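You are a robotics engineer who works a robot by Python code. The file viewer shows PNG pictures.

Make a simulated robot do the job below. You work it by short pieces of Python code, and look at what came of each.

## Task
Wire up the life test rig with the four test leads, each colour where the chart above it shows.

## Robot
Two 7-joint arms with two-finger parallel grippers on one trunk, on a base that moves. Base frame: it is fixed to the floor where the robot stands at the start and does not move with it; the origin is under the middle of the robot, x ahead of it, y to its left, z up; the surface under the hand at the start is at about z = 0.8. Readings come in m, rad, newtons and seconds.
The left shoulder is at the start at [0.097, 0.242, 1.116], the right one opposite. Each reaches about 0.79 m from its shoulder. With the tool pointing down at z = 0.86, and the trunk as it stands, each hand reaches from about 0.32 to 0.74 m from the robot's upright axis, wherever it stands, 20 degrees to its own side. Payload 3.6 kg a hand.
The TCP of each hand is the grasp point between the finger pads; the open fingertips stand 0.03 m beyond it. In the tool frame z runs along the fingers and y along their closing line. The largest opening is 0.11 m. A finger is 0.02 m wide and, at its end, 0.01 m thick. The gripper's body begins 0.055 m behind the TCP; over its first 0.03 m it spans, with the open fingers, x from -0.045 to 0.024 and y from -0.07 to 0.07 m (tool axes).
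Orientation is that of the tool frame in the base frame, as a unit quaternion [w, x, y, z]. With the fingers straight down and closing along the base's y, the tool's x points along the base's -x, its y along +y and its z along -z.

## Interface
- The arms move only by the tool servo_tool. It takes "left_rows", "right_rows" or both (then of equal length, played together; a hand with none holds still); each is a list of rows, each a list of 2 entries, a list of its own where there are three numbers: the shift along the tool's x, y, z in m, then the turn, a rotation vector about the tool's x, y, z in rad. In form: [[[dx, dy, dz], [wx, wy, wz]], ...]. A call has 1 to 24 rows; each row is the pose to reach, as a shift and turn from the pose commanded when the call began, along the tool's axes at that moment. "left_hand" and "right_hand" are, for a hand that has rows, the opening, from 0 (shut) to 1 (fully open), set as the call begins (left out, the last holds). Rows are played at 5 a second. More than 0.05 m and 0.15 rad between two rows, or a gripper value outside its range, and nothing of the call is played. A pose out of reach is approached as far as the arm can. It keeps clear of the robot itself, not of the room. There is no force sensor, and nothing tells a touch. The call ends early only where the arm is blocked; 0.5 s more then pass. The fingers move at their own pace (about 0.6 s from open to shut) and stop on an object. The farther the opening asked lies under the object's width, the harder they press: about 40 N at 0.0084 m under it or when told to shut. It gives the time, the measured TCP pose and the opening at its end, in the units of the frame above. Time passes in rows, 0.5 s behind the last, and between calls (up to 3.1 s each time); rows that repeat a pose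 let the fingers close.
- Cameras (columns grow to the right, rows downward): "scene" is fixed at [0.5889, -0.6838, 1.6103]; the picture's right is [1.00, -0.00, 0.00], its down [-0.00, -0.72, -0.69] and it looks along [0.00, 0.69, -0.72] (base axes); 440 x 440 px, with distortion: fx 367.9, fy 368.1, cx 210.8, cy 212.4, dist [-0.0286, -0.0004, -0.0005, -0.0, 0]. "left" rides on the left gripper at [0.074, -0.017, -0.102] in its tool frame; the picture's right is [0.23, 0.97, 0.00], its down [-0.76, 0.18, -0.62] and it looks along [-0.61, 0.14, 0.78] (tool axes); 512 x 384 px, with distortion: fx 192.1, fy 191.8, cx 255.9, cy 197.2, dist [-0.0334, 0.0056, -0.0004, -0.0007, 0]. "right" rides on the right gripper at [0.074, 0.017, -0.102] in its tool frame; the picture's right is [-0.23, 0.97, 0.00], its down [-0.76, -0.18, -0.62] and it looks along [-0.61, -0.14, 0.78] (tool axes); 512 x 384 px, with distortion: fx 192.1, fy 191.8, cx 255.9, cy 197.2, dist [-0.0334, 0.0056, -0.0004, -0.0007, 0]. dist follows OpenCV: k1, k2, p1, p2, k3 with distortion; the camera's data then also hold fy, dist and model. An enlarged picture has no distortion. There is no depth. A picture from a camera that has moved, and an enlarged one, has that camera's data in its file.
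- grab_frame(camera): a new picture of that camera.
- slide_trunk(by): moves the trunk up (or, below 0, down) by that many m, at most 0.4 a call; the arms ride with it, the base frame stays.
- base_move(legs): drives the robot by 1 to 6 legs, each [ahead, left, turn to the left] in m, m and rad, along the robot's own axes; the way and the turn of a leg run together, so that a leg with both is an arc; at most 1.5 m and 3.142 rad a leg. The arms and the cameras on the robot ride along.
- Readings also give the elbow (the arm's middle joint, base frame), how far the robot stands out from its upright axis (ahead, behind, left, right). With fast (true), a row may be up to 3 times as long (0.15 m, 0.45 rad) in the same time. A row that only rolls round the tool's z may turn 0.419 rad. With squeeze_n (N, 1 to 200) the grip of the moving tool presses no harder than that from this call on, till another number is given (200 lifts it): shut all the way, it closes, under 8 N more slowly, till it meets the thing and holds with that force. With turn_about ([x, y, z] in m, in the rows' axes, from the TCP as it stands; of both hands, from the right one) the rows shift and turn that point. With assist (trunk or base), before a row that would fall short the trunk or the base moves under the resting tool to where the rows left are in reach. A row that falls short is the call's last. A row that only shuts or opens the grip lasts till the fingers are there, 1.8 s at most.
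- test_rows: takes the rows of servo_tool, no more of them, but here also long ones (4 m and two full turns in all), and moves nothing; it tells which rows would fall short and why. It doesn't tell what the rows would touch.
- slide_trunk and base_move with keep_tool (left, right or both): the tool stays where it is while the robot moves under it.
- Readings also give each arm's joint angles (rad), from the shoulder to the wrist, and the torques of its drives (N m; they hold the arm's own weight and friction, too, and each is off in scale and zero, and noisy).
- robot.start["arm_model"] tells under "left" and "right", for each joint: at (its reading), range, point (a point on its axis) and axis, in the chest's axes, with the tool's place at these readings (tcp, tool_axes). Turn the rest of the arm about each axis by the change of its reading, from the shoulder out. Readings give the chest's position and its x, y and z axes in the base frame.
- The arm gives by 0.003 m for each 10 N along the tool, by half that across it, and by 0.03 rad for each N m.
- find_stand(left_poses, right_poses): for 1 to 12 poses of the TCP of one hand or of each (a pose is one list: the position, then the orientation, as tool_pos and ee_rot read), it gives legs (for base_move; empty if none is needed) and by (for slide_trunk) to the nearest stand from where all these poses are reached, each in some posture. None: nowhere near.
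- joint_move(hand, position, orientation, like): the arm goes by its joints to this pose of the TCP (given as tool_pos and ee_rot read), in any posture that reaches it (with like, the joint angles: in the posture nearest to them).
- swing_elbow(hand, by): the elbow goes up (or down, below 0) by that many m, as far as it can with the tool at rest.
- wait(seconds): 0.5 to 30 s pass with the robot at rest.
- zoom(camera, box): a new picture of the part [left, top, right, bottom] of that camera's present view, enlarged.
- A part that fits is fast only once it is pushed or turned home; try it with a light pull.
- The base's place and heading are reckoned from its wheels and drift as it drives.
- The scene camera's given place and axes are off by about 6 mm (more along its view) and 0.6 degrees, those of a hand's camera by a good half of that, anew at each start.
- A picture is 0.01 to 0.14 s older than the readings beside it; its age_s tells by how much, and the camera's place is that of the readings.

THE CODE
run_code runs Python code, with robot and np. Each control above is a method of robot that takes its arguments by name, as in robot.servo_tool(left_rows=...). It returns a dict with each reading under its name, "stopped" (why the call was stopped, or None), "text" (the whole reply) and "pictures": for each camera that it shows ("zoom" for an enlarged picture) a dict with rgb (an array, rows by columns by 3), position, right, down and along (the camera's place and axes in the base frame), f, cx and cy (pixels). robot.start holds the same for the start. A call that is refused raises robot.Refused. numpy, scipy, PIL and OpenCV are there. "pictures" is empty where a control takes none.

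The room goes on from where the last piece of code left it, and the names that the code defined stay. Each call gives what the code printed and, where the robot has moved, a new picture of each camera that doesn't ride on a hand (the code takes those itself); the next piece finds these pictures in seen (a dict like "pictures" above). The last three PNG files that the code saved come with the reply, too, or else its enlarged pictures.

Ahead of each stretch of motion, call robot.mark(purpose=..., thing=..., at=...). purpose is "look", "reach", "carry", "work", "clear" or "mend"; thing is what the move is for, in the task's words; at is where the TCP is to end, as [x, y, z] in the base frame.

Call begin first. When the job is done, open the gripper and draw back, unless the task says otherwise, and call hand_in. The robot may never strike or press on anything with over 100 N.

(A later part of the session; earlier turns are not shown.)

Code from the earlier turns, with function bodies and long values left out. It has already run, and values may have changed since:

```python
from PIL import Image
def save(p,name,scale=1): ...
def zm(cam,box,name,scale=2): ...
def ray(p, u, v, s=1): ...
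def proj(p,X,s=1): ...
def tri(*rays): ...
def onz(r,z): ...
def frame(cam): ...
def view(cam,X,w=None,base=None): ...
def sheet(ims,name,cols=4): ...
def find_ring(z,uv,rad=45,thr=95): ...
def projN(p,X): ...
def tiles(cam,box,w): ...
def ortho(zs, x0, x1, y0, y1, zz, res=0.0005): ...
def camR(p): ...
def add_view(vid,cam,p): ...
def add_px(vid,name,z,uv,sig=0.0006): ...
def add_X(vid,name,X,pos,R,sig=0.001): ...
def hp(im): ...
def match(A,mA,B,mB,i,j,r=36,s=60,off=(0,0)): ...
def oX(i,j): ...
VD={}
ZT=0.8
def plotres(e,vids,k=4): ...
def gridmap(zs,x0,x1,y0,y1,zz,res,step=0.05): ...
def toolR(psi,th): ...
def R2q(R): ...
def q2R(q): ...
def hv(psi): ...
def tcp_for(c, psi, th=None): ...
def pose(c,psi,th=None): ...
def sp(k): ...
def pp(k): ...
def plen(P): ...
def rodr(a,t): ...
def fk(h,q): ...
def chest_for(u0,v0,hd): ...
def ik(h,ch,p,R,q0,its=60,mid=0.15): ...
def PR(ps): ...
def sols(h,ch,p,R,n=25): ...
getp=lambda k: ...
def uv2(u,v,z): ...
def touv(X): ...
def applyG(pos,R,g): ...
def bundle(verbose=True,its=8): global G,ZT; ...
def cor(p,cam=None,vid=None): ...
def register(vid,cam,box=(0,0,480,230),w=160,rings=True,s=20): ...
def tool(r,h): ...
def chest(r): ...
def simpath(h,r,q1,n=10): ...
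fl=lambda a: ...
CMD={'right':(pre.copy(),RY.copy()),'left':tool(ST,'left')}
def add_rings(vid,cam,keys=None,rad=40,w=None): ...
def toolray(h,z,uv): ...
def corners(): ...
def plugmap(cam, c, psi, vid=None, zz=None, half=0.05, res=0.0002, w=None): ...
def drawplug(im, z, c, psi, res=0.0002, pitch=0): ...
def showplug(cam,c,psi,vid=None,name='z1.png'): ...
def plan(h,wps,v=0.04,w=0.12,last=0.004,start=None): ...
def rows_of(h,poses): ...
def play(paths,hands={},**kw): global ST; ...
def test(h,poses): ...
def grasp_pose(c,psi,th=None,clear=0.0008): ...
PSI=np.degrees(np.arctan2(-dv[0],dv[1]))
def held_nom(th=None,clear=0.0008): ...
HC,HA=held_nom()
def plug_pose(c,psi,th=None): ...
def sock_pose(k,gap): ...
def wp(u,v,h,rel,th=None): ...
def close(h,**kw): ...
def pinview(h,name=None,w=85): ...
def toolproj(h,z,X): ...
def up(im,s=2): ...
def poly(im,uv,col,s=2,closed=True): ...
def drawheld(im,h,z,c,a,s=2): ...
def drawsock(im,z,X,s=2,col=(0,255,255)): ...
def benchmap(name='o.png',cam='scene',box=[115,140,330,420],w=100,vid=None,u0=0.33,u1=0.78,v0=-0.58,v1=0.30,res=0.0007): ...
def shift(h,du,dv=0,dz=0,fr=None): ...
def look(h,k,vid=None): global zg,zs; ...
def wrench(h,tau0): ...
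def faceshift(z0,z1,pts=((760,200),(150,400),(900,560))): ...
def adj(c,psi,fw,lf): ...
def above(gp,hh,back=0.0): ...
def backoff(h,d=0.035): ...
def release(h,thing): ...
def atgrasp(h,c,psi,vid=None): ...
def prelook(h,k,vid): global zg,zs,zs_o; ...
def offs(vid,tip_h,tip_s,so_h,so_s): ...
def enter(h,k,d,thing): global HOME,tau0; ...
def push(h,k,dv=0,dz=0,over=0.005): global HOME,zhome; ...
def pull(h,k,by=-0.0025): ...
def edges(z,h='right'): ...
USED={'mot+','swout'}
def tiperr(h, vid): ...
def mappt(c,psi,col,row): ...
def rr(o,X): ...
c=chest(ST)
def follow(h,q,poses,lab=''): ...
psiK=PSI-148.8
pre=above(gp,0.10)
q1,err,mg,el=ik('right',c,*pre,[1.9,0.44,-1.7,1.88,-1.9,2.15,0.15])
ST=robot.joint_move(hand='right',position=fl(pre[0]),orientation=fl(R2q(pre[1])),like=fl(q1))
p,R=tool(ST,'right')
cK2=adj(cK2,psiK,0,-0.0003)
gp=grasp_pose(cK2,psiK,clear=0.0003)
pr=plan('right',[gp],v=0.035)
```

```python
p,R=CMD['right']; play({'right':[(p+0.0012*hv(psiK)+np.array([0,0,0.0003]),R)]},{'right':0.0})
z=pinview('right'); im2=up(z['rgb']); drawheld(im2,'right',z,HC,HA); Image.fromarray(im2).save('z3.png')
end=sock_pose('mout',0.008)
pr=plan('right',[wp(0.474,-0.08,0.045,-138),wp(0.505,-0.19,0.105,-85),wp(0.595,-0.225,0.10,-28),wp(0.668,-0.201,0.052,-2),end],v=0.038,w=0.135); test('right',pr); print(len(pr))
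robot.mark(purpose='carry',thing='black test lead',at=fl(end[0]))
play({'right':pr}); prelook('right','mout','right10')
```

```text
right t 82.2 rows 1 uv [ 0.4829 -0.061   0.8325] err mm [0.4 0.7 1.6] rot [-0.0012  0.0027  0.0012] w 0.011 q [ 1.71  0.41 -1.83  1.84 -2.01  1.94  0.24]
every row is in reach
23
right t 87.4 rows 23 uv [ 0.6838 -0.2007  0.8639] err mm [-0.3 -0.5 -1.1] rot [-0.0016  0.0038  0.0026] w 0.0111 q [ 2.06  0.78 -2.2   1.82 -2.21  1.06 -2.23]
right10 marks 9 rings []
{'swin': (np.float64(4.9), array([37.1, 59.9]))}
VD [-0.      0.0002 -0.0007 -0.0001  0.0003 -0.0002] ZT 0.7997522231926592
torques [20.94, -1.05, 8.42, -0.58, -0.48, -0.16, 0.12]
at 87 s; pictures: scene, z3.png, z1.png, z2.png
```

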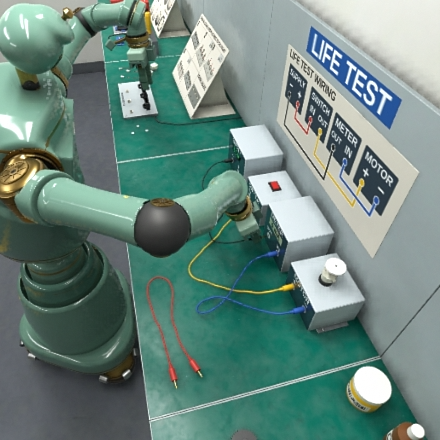

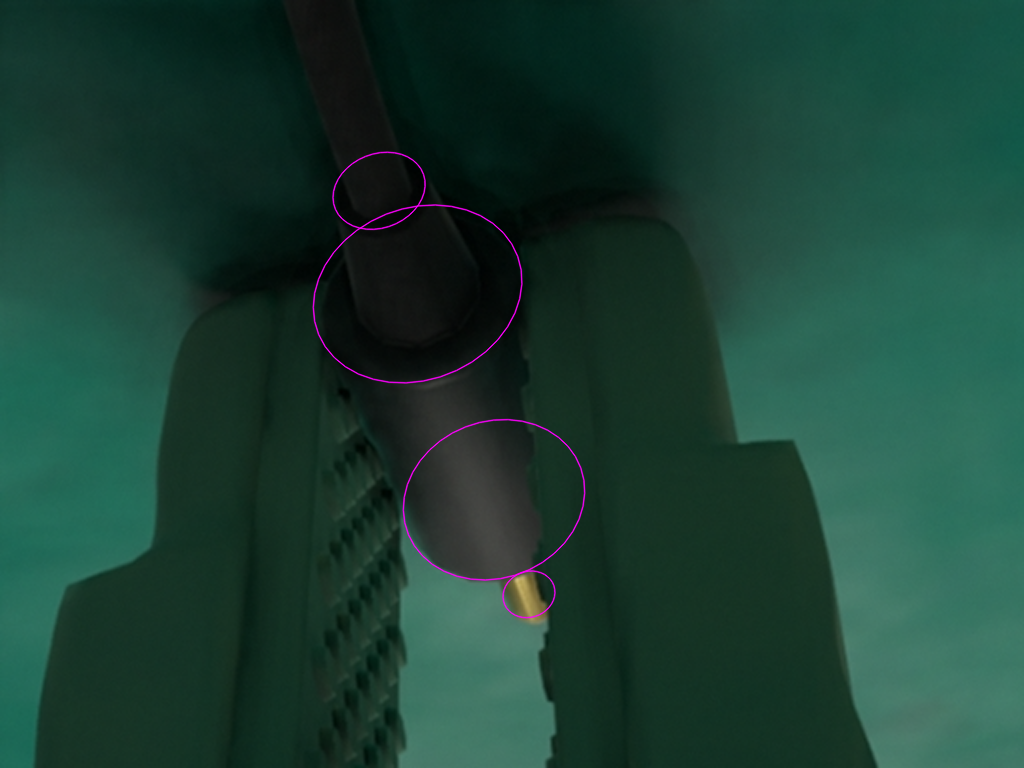

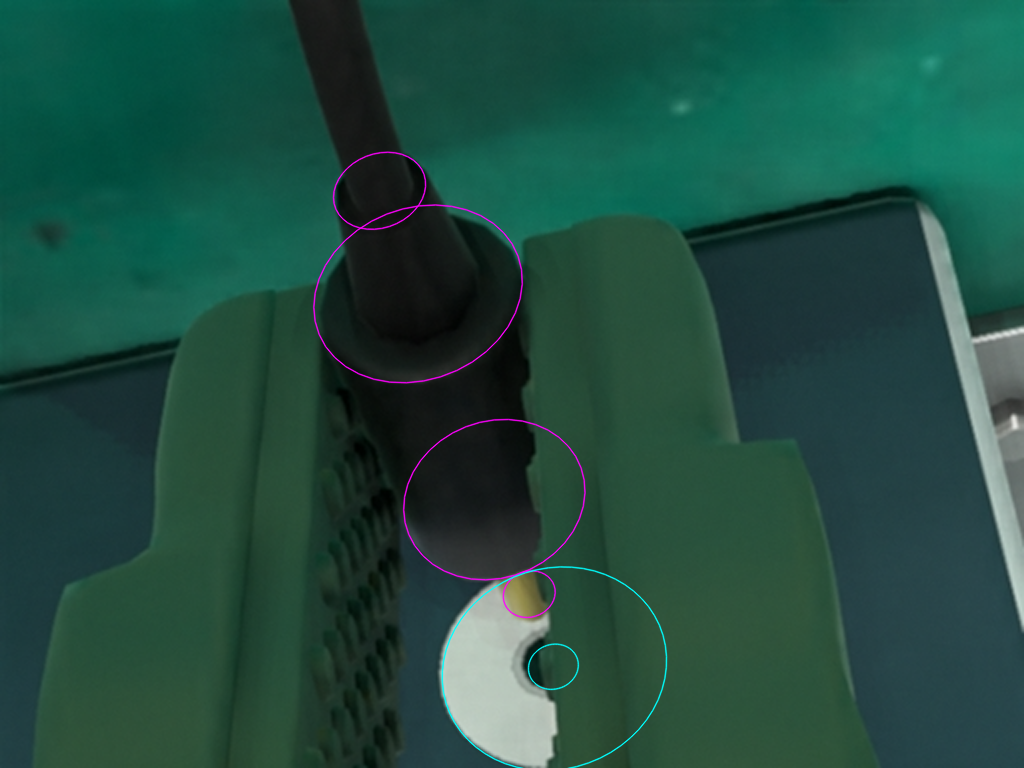

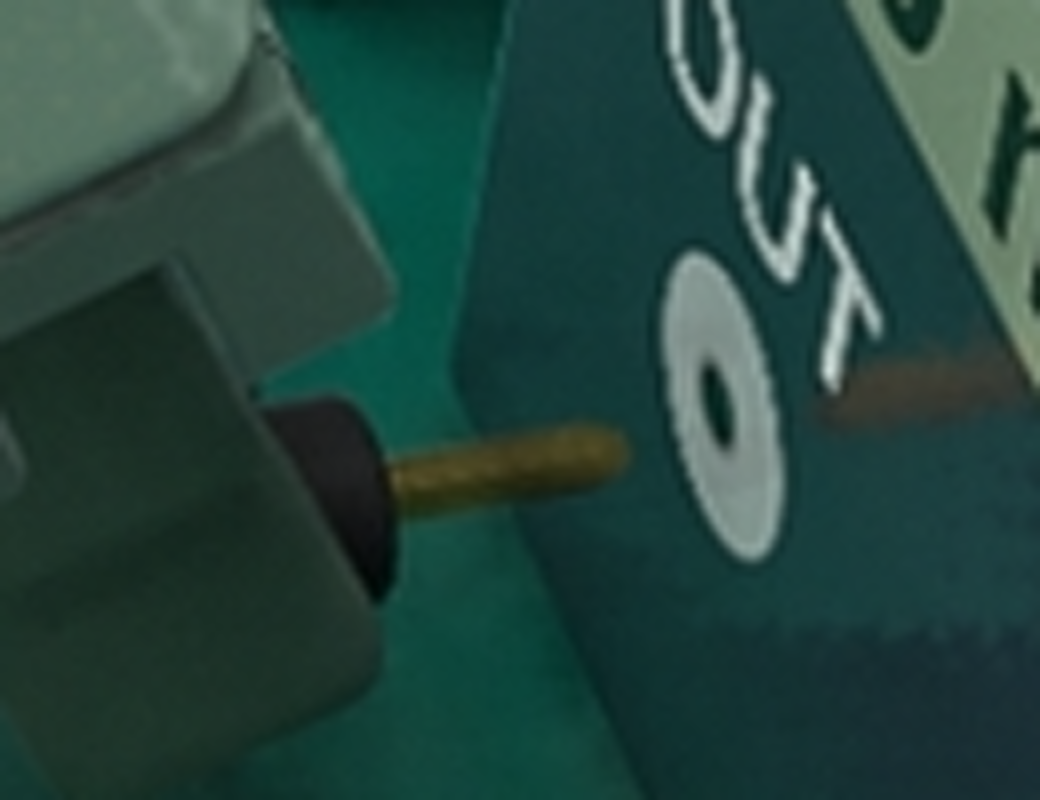

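```python
d=offs('right10',(530,596),(596,455),(551,665),(720,406)); e=tiperr('right','right10'); print('tip err',e*1000)
d2=d+np.array([0.7,0.5,0.3])*e; print(d2*1000)
assert abs(d2[1:]).max()<0.0035
enter('right','mout',d2,'black test lead')
```

```text
tip [ 0.7254 -0.2005  0.8375] [0. 0.] sock [ 0.7328 -0.2004  0.8398] [0. 0.] sock-tip mm [7.3864 0.0987 2.2897]
tip err [ 0.6526 -0.162  -1.5974]
[7.8432 0.0177 1.8105]
right t 88.4 rows 4 uv [ 0.6927 -0.2008  0.867 ] err mm [-0.2 -0.6  0.2] rot [-0.0018  0.0058  0.0046] w 0.0111 q [ 2.06  0.77 -2.19  1.78 -2.18  1.05 -2.26]
scene crop origin 89 150
torques [21.21, -1.7, 9.22, -1.56, -0.58, -0.35, 0.02]
F [1.3715 0.2725 0.5375]
at 88 s; pictures: scene, z1.png, z2.png
```

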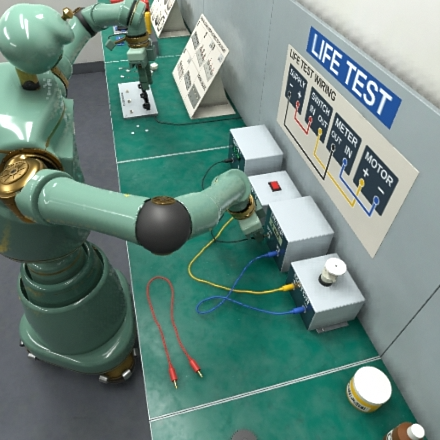

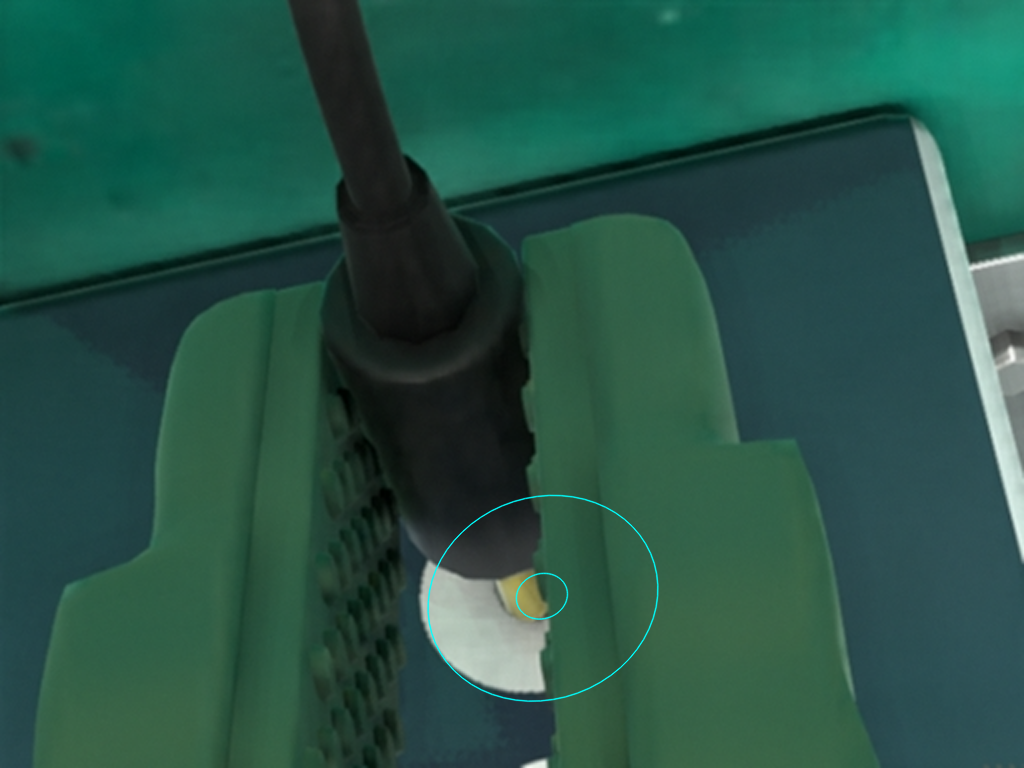

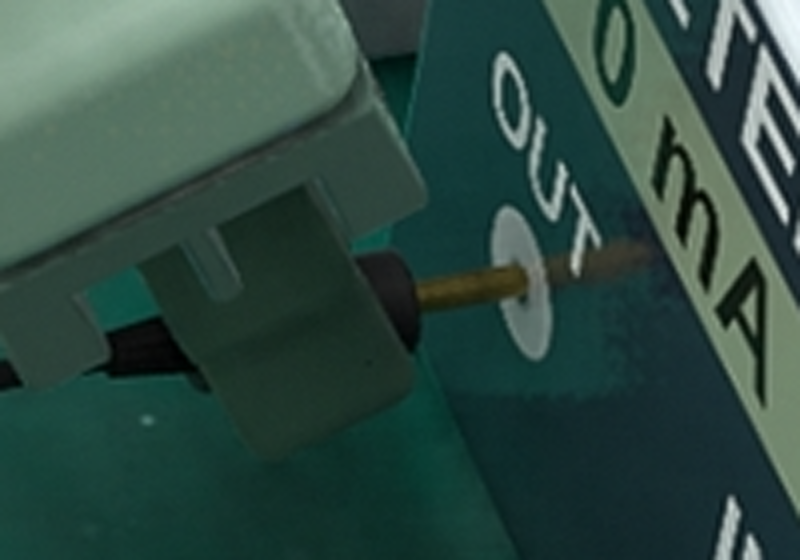

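```python
push('right','mout',dv=0.0002,dz=-0.0008,over=0.0056)
```

```text
right t 89.8 rows 6 uv [ 0.7067 -0.2003  0.865 ] err mm [-5.4 -0.3 -1. ] rot [0.0004 0.0201 0.0025] w 0.0111 q [ 2.04  0.73 -2.17  1.7  -2.11  1.04 -2.33]
scene crop origin 89 150
torques [27.66, 0.07, 11.11, -5.05, -3.2, -2.13, 0.12]
F [16.9175 -1.2818  1.7474]
[(289.2, 14), (307.0, -25)]
at 90 s; pictures: scene, z1.png, z2.png
```

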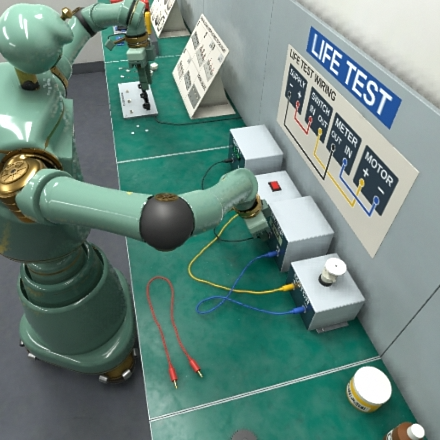

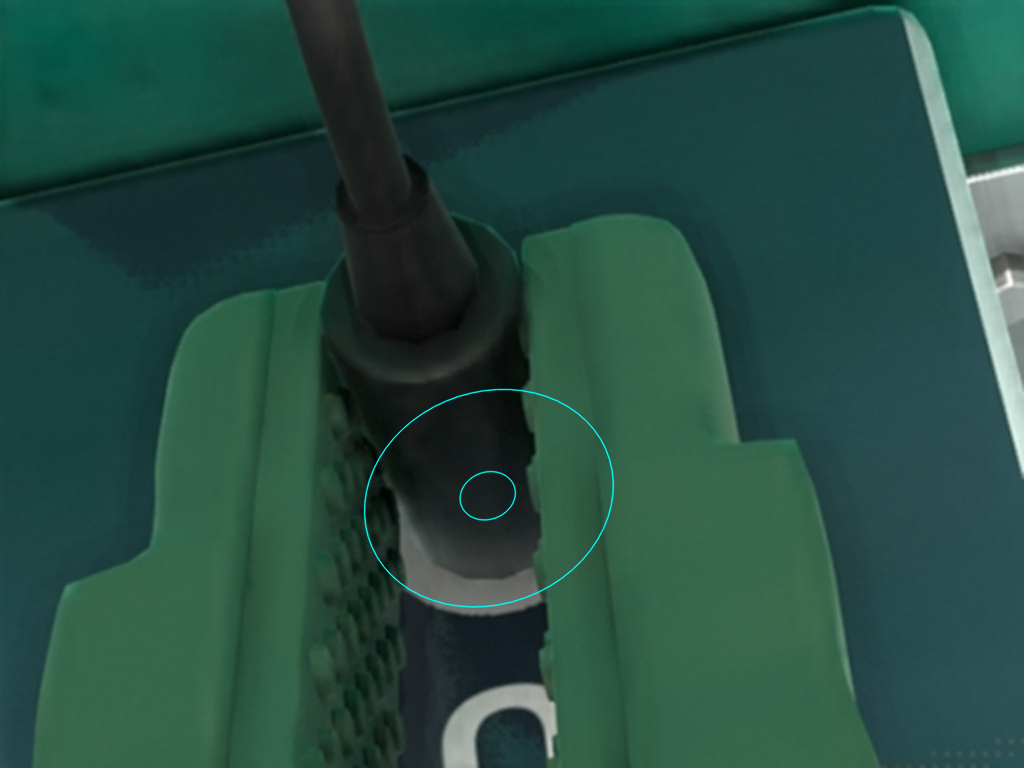

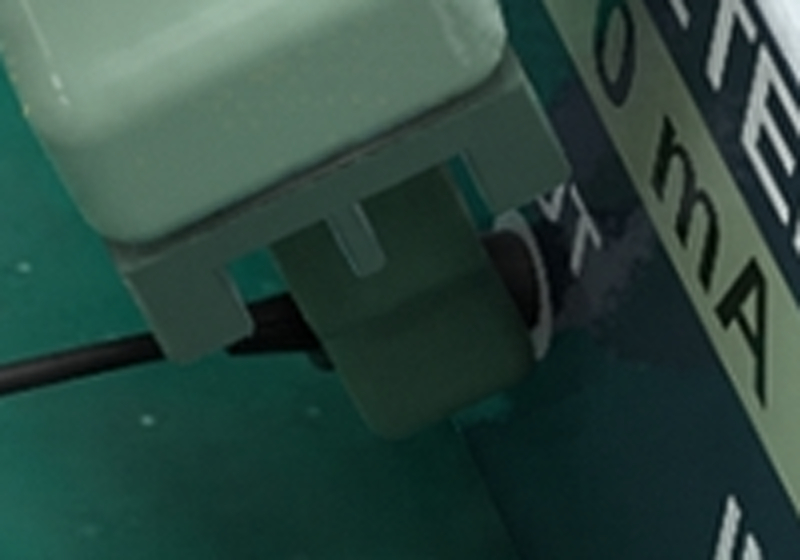

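```python
pull('right','mout',-0.002); USED.add('mout')
a=showplug('scene',uv2(0.461,-0.488,0),PSI-72,name=None); b=showplug('scene',uv2(0.412,-0.495,0),PSI-87,name=None); sheet([a,b],'z3.png',1)
```

```text
right t 90.4 rows 2 uv [ 0.7064 -0.2003  0.8646] err mm [ 1.9 -0.3 -1.4] rot [-0.0018  0.0058  0.0046] w 0.0111 q [ 2.04  0.74 -2.18  1.72 -2.14  1.04 -2.3 ]
scene crop origin 89 150
torques [21.9, -0.18, 8.89, -0.29, -0.2, -0.23, 0.07]
F [-1.8094  0.5972  2.0882]
[(289.2, 13), (308.1, -26)]
at 90 s; pictures: scene, z1.png, z2.png, z3.png
```

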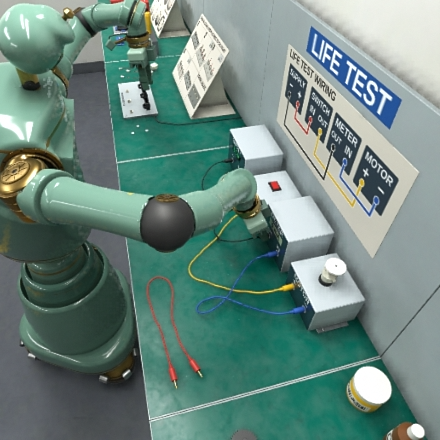

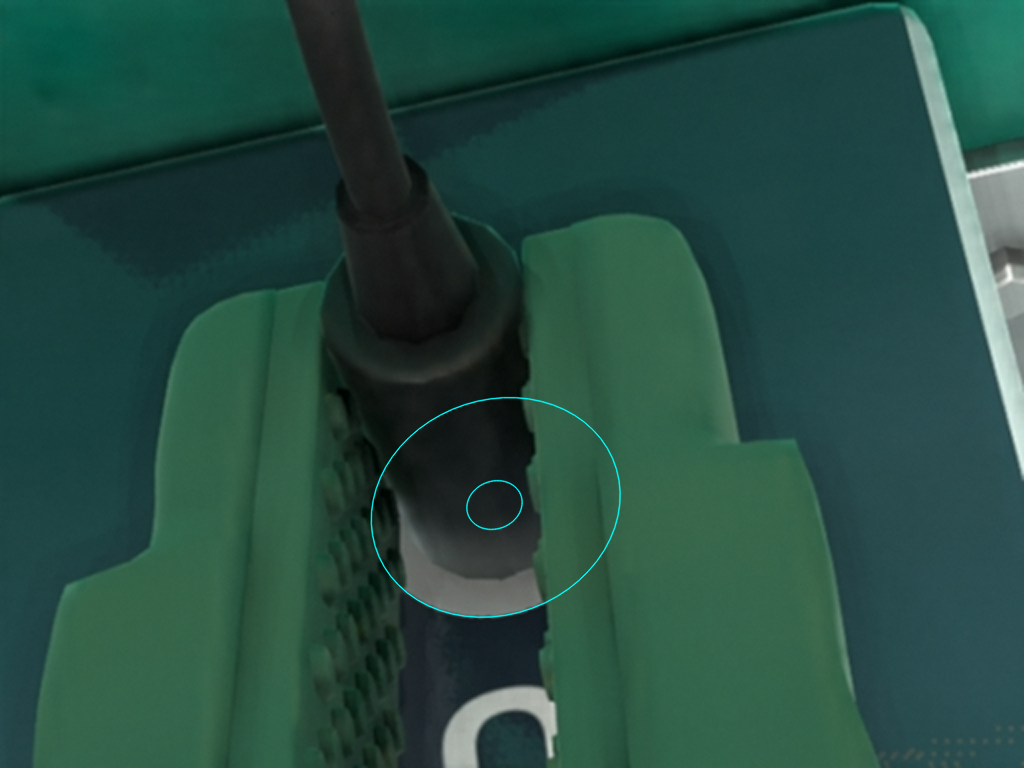

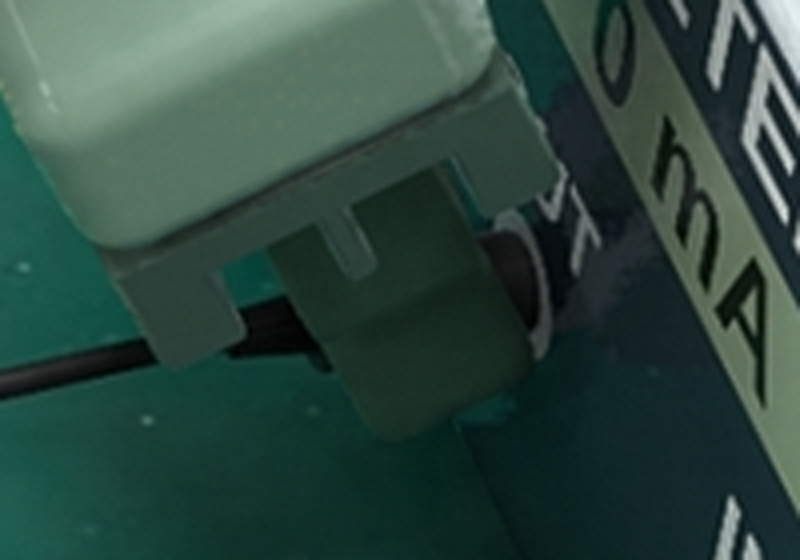

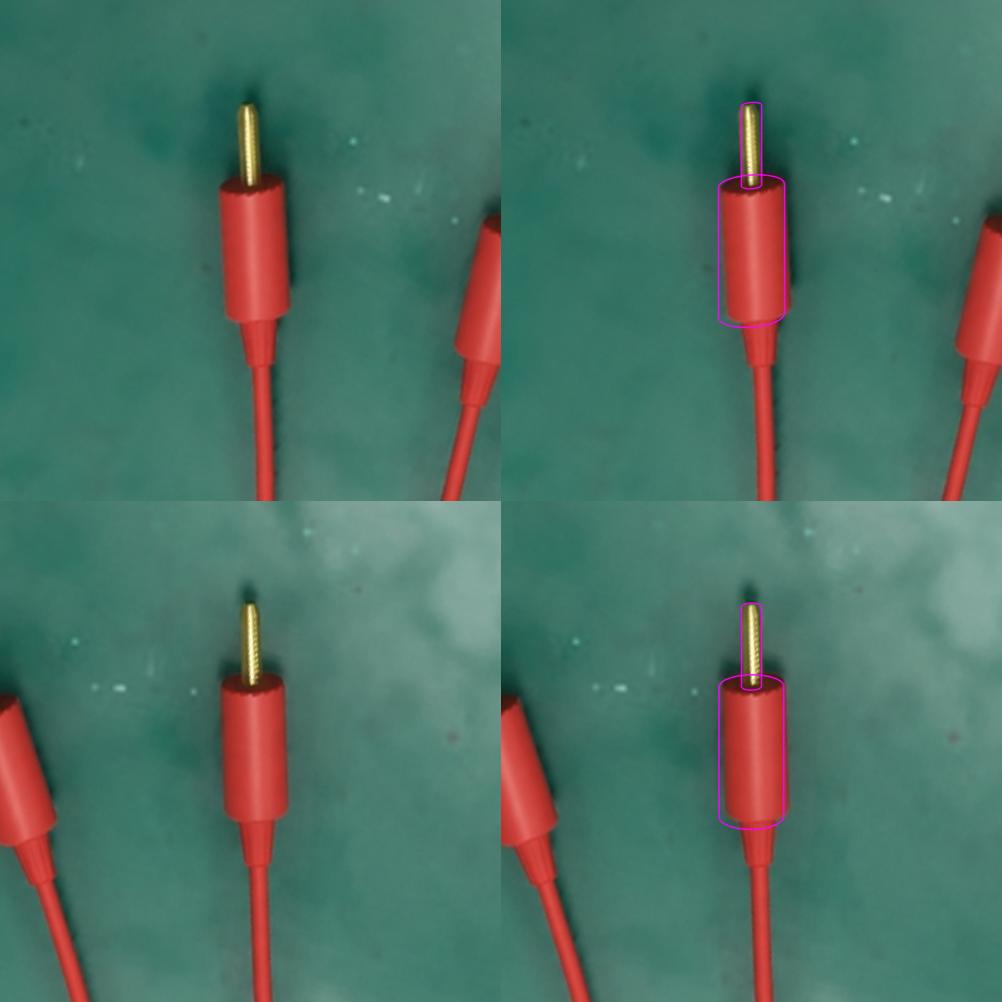

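```python
psi=PSI-69.1; cR1=adj(uv2(0.461,-0.488,0),psi,0.0004,-0.0009); gp=grasp_pose(cR1,psi,clear=0.0005)
pr=plan('right',[backoff('right'),wp(0.57,-0.35,0.125,-35),above(gp,0.045),gp],v=0.042,w=0.13); test('right',pr)
release('right','black test lead')
robot.mark(purpose='reach',thing='red test lead',at=fl(gp[0]))
play({'right':pr}); atgrasp('right',cR1,psi)
benchmap(v0=-0.58,v1=0.35,box=[115,130,330,420])
```

```text
every row is in reach
right t 91.1 rows 1 uv [ 0.7054 -0.2011  0.8664] err mm [ 1.  -1.1  0.4] rot [-0.0013  0.0057  0.0026] w 0.0313 q [ 2.05  0.74 -2.18  1.72 -2.15  1.04 -2.3 ]
right t 94.7 rows 16 uv [ 0.4555 -0.4773  0.8317] err mm [-0.5  0.2  0.9] rot [-0.0013 -0.0015 -0.0016] w 0.0313 q [ 1.96  1.74 -2.14  2.17 -2.75  1.61 -1.81]
at 95 s; pictures: scene, z1.png, o.png
```

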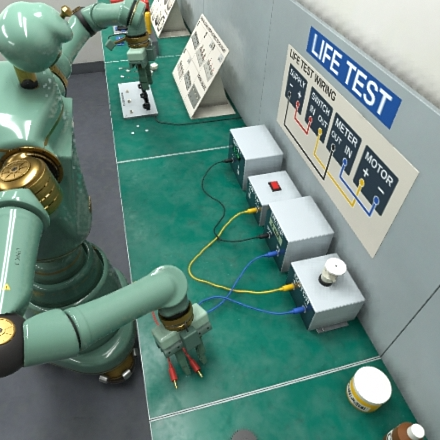

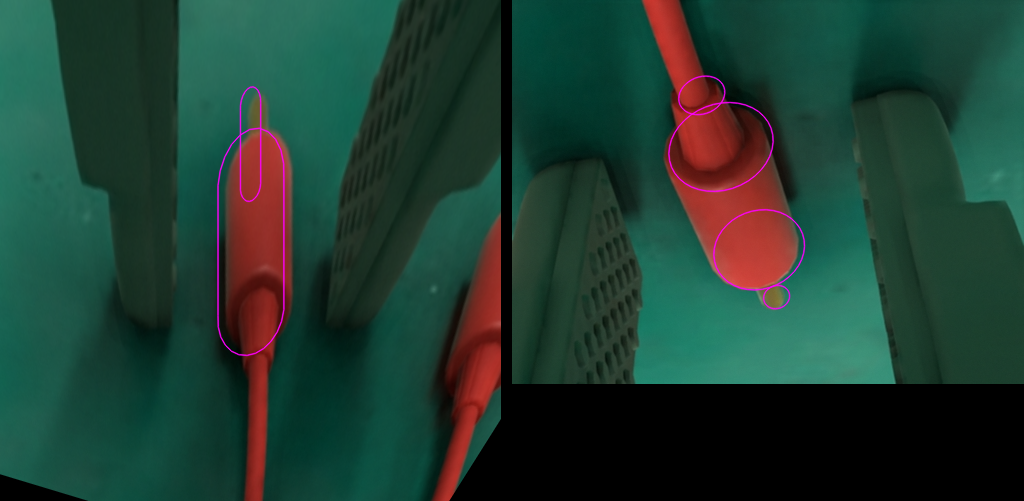

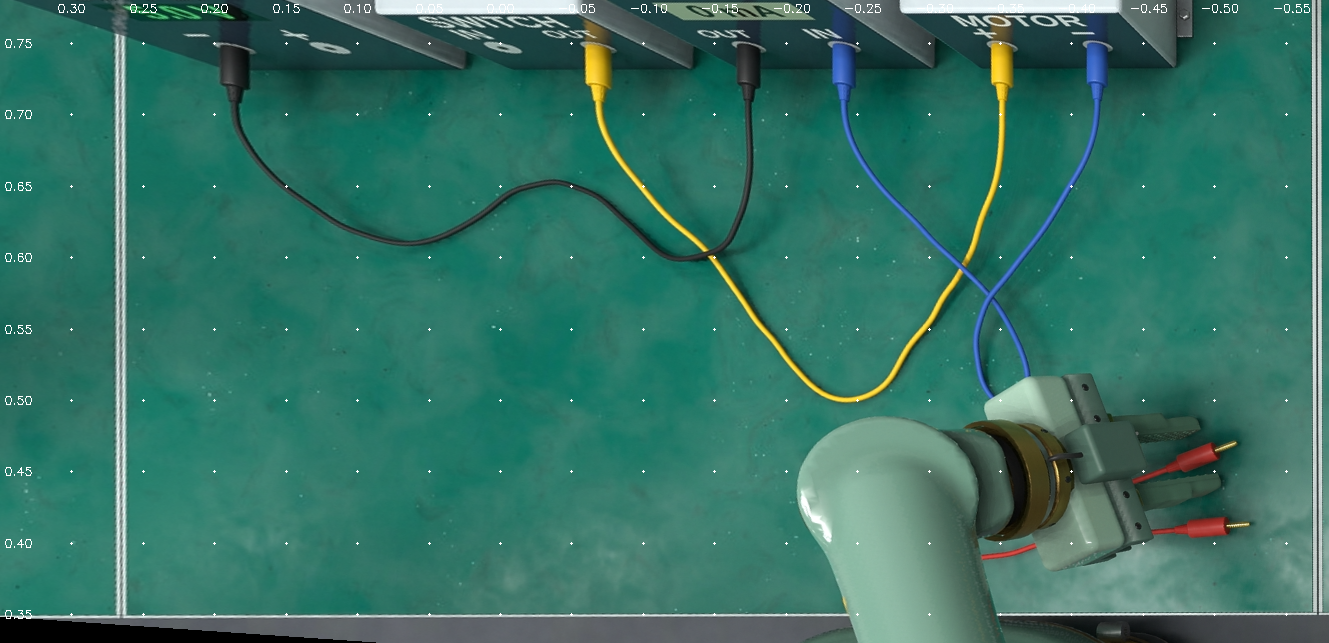

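```python
close('right')
z=pinview('right'); im2=up(z['rgb']); drawheld(im2,'right',z,HC,HA); Image.fromarray(im2).save('z3.png')
end=sock_pose('sup+',0.008)
pr=plan('right',[wp(0.472,-0.48,0.045,-66),wp(0.54,-0.35,0.16,-48),wp(0.55,-0.15,0.185,-20),wp(0.565,0.05,0.14,10),wp(0.665,0.08,0.055,2),end],v=0.044,w=0.13); test('right',pr); print(len(pr))
c=chest(ST); follow('right',np.array(ST['right_joint angles']),pr[::2]);
```

```text
right t 95.3 rows 1 uv [ 0.456  -0.4772  0.8313] err mm [-0.1  0.3  0.5] rot [-0.0018 -0.0036  0.0024] w 0.0115 q [ 1.96  1.73 -2.14  2.17 -2.75  1.61 -1.81]
every row is in reach
22
 [ 0.46 -0.48  0.84] [ 1.46  1.71 -1.65  2.18 -2.68  1.55 -1.76] 0.0 0.19 [ 0.18 -0.51  1.12]
 [ 0.48 -0.45  0.9 ] [ 1.17  1.7  -1.17  2.24 -2.6   1.7  -1.92] 0.0 0.26 [ 0.19 -0.51  1.14]
 [ 0.51 -0.4   0.96] [ 1.43  1.53 -1.17  2.28 -2.67  2.06 -2.16] 0.0 0.19 [ 0.23 -0.5   1.12]
 [ 0.54 -0.32  0.99] [ 2.31  1.3  -1.98  2.31 -2.5   2.   -2.05] 0.0 0.21 [ 0.29 -0.49  1.16]
 [ 0.54 -0.24  1.  ] [ 2.3   1.07 -1.92  2.36 -2.37  1.94 -1.94] 0.0001 0.15 [ 0.35 -0.45  1.2 ]
 [ 0.54 -0.15  1.01] [ 2.25  0.82 -1.83  2.35 -2.3   1.87 -1.88] 0.0001 0.16 [ 0.41 -0.4   1.22]
 [ 0.54 -0.07  1.  ] [ 2.18  0.59 -1.77  2.27 -2.28  1.77 -1.89] 0.0001 0.24 [ 0.45 -0.34  1.22]
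 [0.55 0.02 0.98] [ 2.1   0.37 -1.75  2.13 -2.3   1.66 -1.96] 0.0 0.38 [ 0.48 -0.28  1.21]
 [0.58 0.07 0.93] [ 1.98  0.19 -1.81  1.89 -2.37  1.58 -1.97] 0.0 0.5 [ 0.5  -0.22  1.17]
 [0.64 0.08 0.89] [ 1.88  0.11 -1.87  1.61 -2.37  1.48 -2.  ] 0.0 0.49 [ 0.51 -0.2   1.14]
 [0.68 0.08 0.87] [ 1.82  0.06 -1.87  1.43 -2.36  1.44 -2.06] 0.0 0.46 [ 0.51 -0.18  1.12]
at 95 s; pictures: scene, z3.png
```

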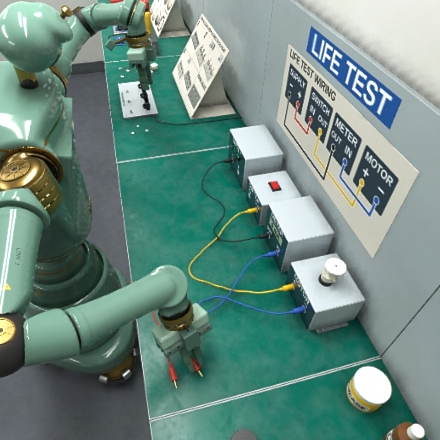

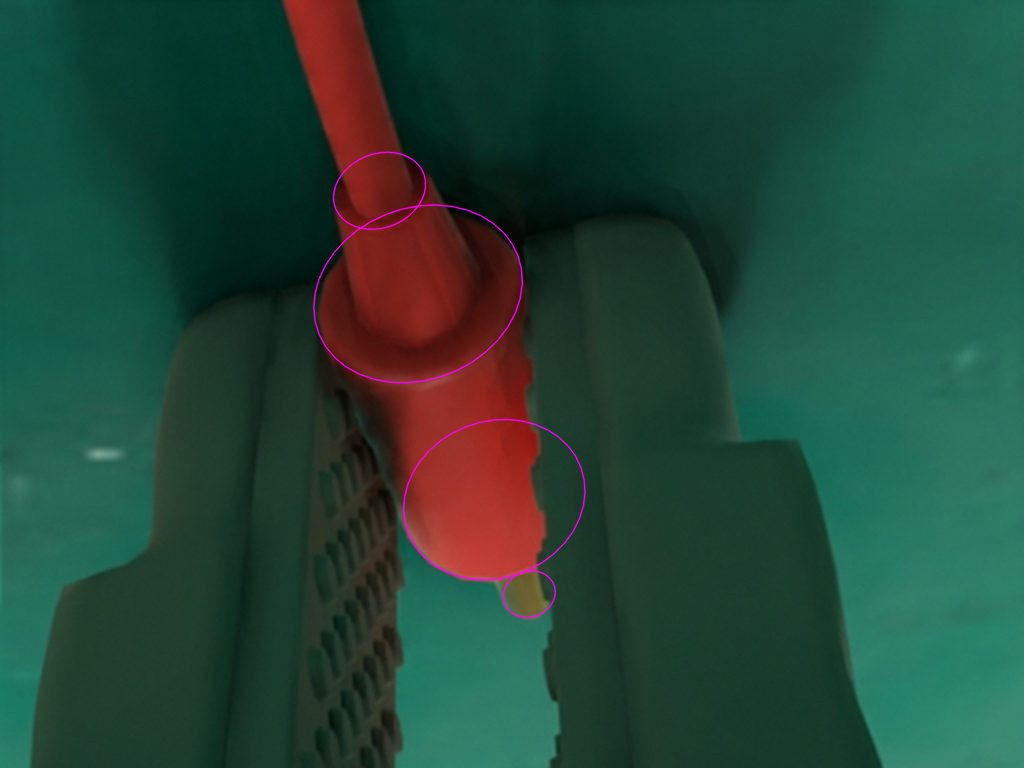

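```python
robot.mark(purpose='carry',thing='red test lead',at=fl(end[0]))
play({'right':pr}); prelook('right','sup+','right11')
```

```text
right t 100.2 rows 22 uv [0.683  0.0809 0.8627] err mm [-0.3  0.2 -2.3] rot [0.0019 0.0034 0.0054] w 0.0115 q [ 1.72  0.08 -1.73  1.4  -2.51  1.56 -2.18]
right11 marks 10 rings []
{'swin': (np.float64(7.3), array([30.5, 42.6]))}
VD [0.0008 0.0001 0.     0.0002 0.0015 0.0008] ZT 0.7998099019775771
torques [22.98, 0.08, 8.28, 0.46, -0.63, -0.33, 0.18]
at 100 s; pictures: scene, z1.png, z2.png
```

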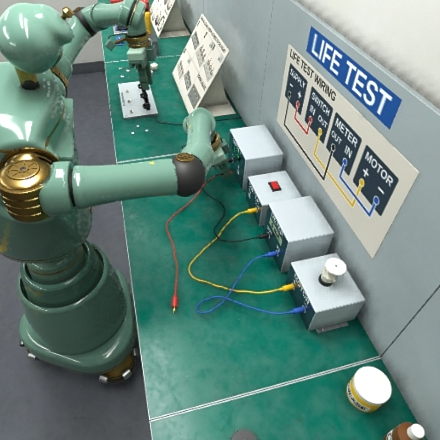

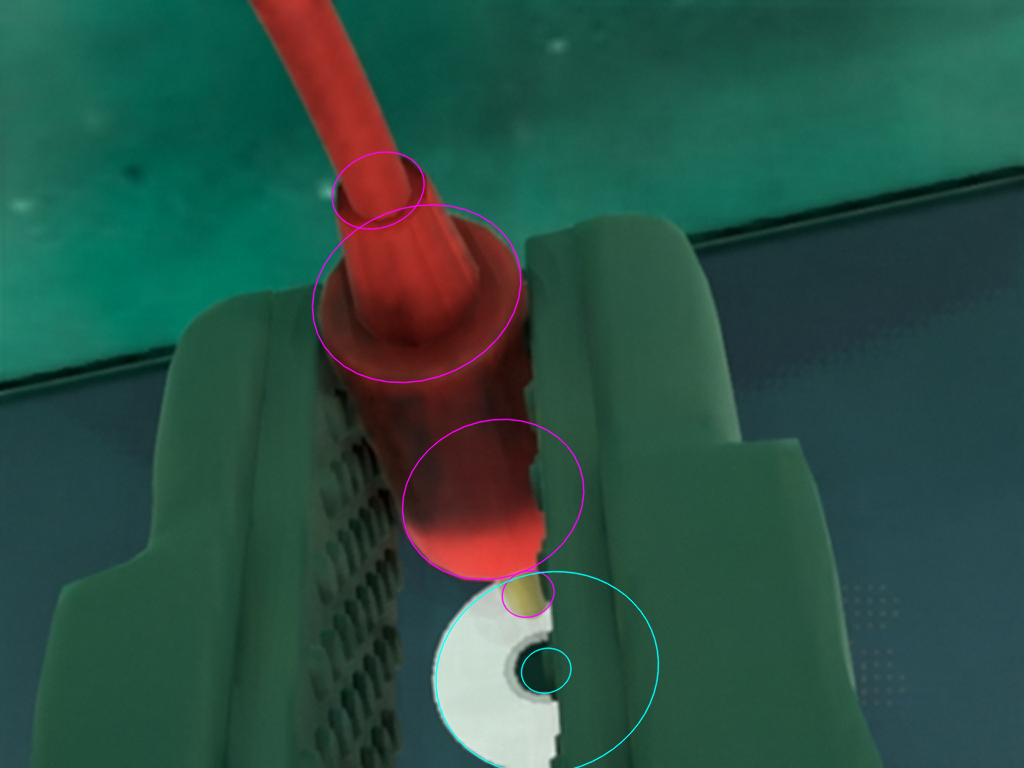

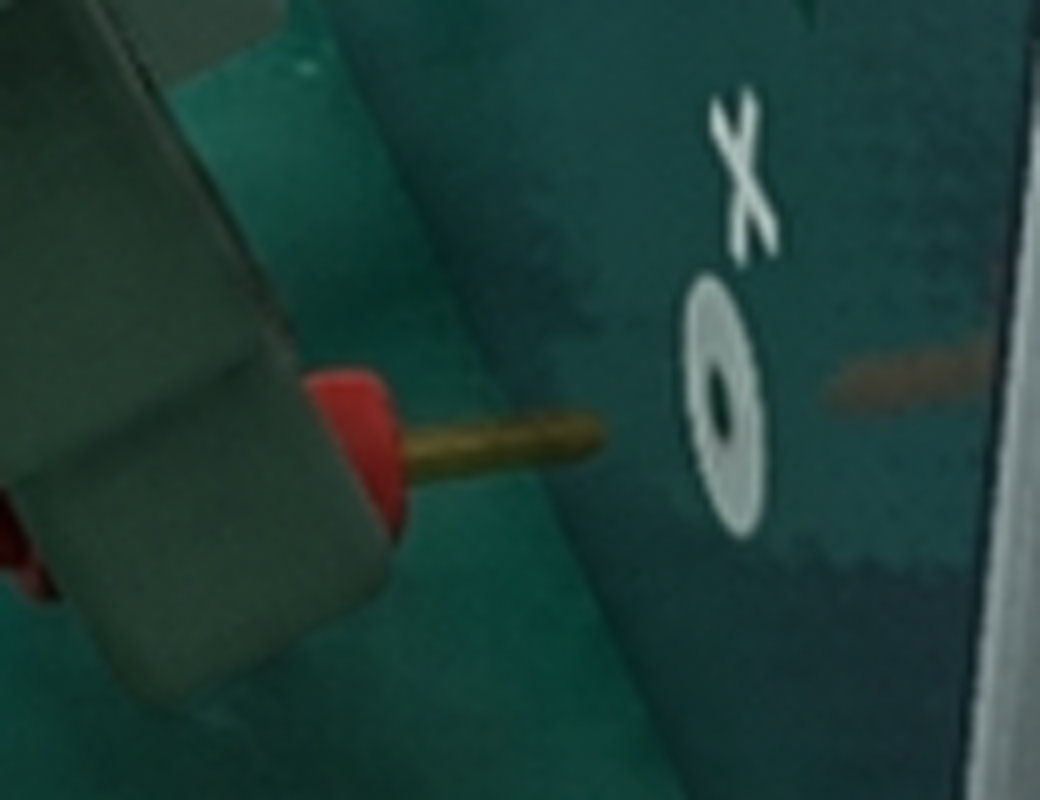

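```python
d=offs('right11',(529,594),(581,436),(543,669),(722,407)); e=tiperr('right','right11'); print('tip err',e*1000)
d2=d+np.array([0.7,0.5,0.7])*e; print(d2*1000)
assert abs(d2[1:]).max()<0.003
enter('right','sup+',d2,'red test lead')
```

```text
tip [0.7223 0.0811 0.8383] [0. 0.] sock [0.7322 0.0804 0.8397] [0.0001 0.0001] sock-tip mm [ 9.8368 -0.749   1.3719]
tip err [-0.9077  0.3962 -1.0342]
[ 9.2014 -0.5509  0.6479]
right t 101.1 rows 4 uv [0.6921 0.0811 0.8657] err mm [-1.4  0.9  0. ] rot [0.0002 0.0055 0.005 ] w 0.0115 q [ 1.72  0.07 -1.73  1.36 -2.49  1.55 -2.21]
scene crop origin 90 151
torques [23.72, 1.04, 9.02, -0.77, -0.91, -0.46, 0.04]
F [ 1.395  -0.5898  1.2837]
at 101 s; pictures: scene, z1.png, z2.png
```

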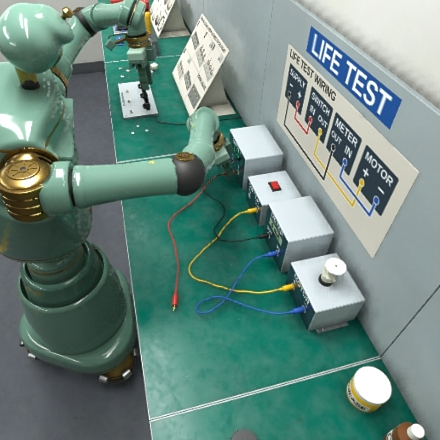

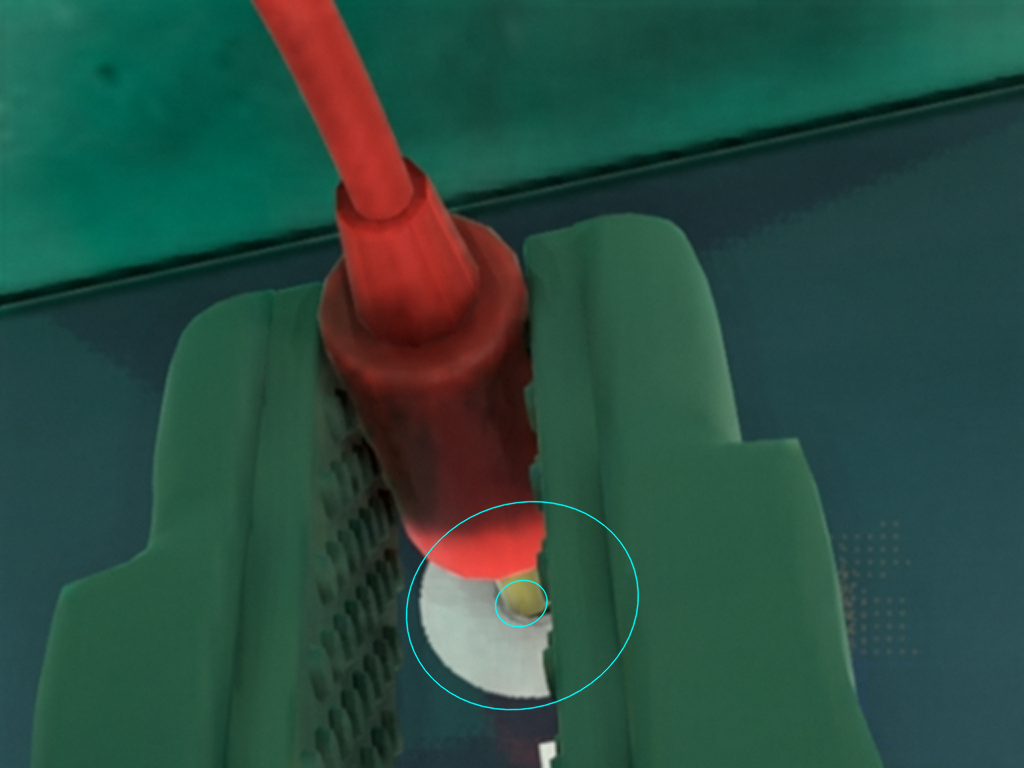

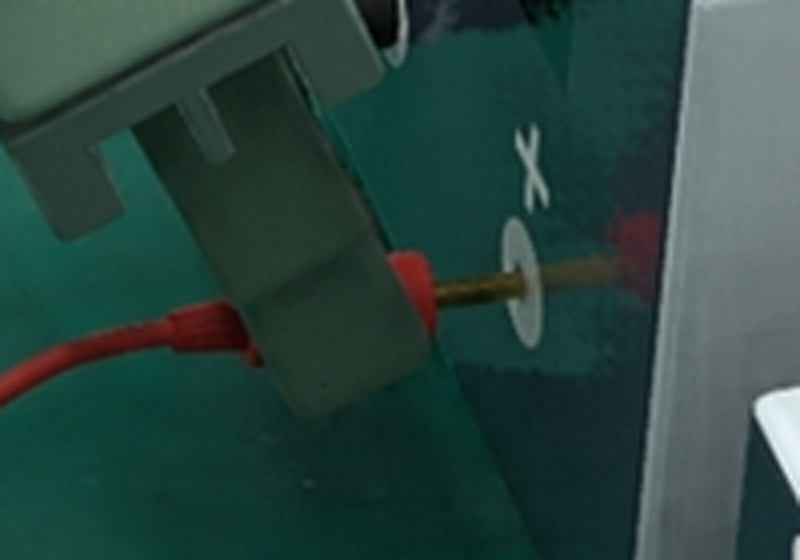

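```python
push('right','sup+',dv=0.0003,over=0.0064)
```

```text
right t 102.5 rows 6 uv [0.7073 0.081  0.8648] err mm [-6.1  0.5 -0.9] rot [-0.0017  0.0121 -0.0018] w 0.0115 q [ 1.71  0.04 -1.72  1.26 -2.46  1.52 -2.26]
scene crop origin 90 151
torques [29.72, 3.81, 9.2, -3.22, -4.11, -2.61, 0.11]
F [17.5095  1.7135  2.3633]
[(271.7, 3), (289.5, -9), (306.4, -23), (330.8, 4)]
at 103 s; pictures: scene, z1.png, z2.png
```

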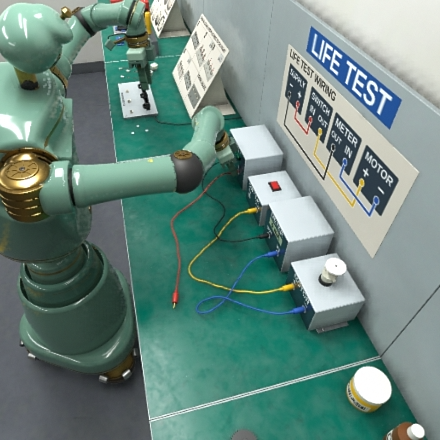

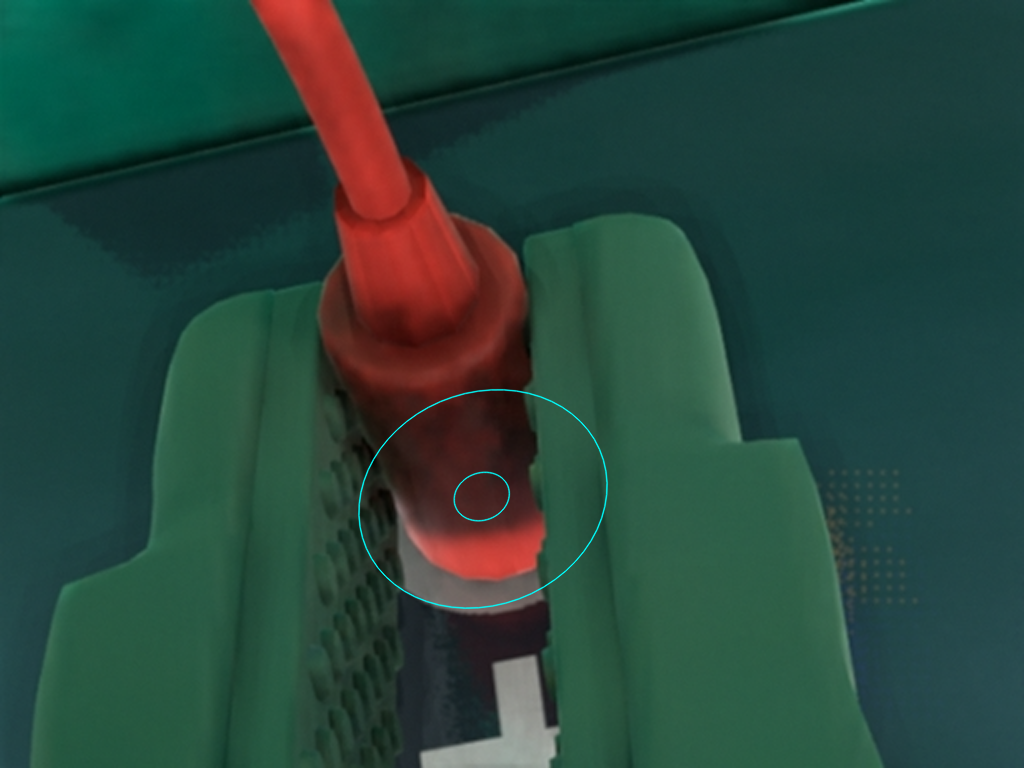

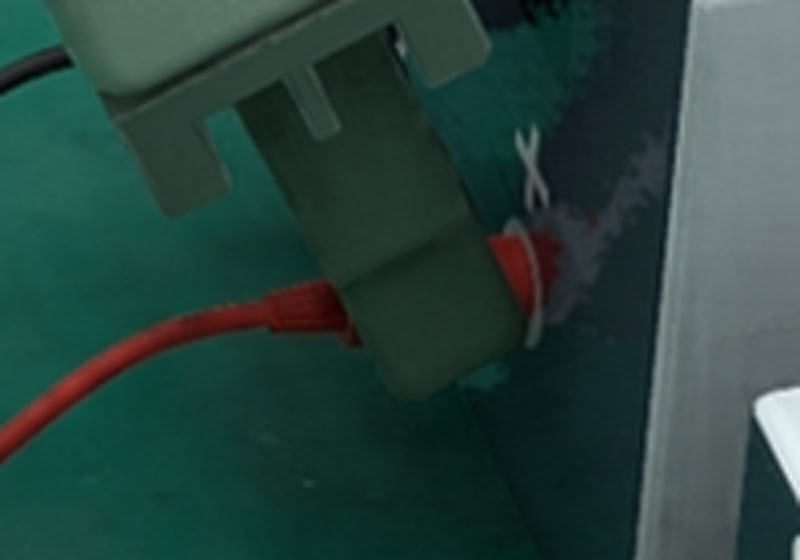

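```python
pull('right','sup+',-0.0016); USED.add('sup+')
sc=cor(frame('scene'),'scene'); X=onz(ray(sc,175.5,297),ZT+0.0065); print(touv(X))
cR2=X.copy(); showplug('scene',cR2,PSI-110,name='z3.png');
```

```text
right t 103.3 rows 2 uv [0.7068 0.0808 0.8643] err mm [ 1.4  0.3 -1.4] rot [ 0.0001 -0.0023  0.0009] w 0.0115 q [ 1.72  0.05 -1.73  1.3  -2.48  1.52 -2.23]
scene crop origin 90 151
torques [23.78, 0.8, 8.44, 0.78, -0.05, 0.48, 0.13]
F [-5.0262 -3.3069  3.4371]
[(289.5, -8), (307.6, -23)]
[ 0.4512 -0.3104  0.8063]
at 103 s; pictures: scene, z1.png, z2.png, z3.png
```

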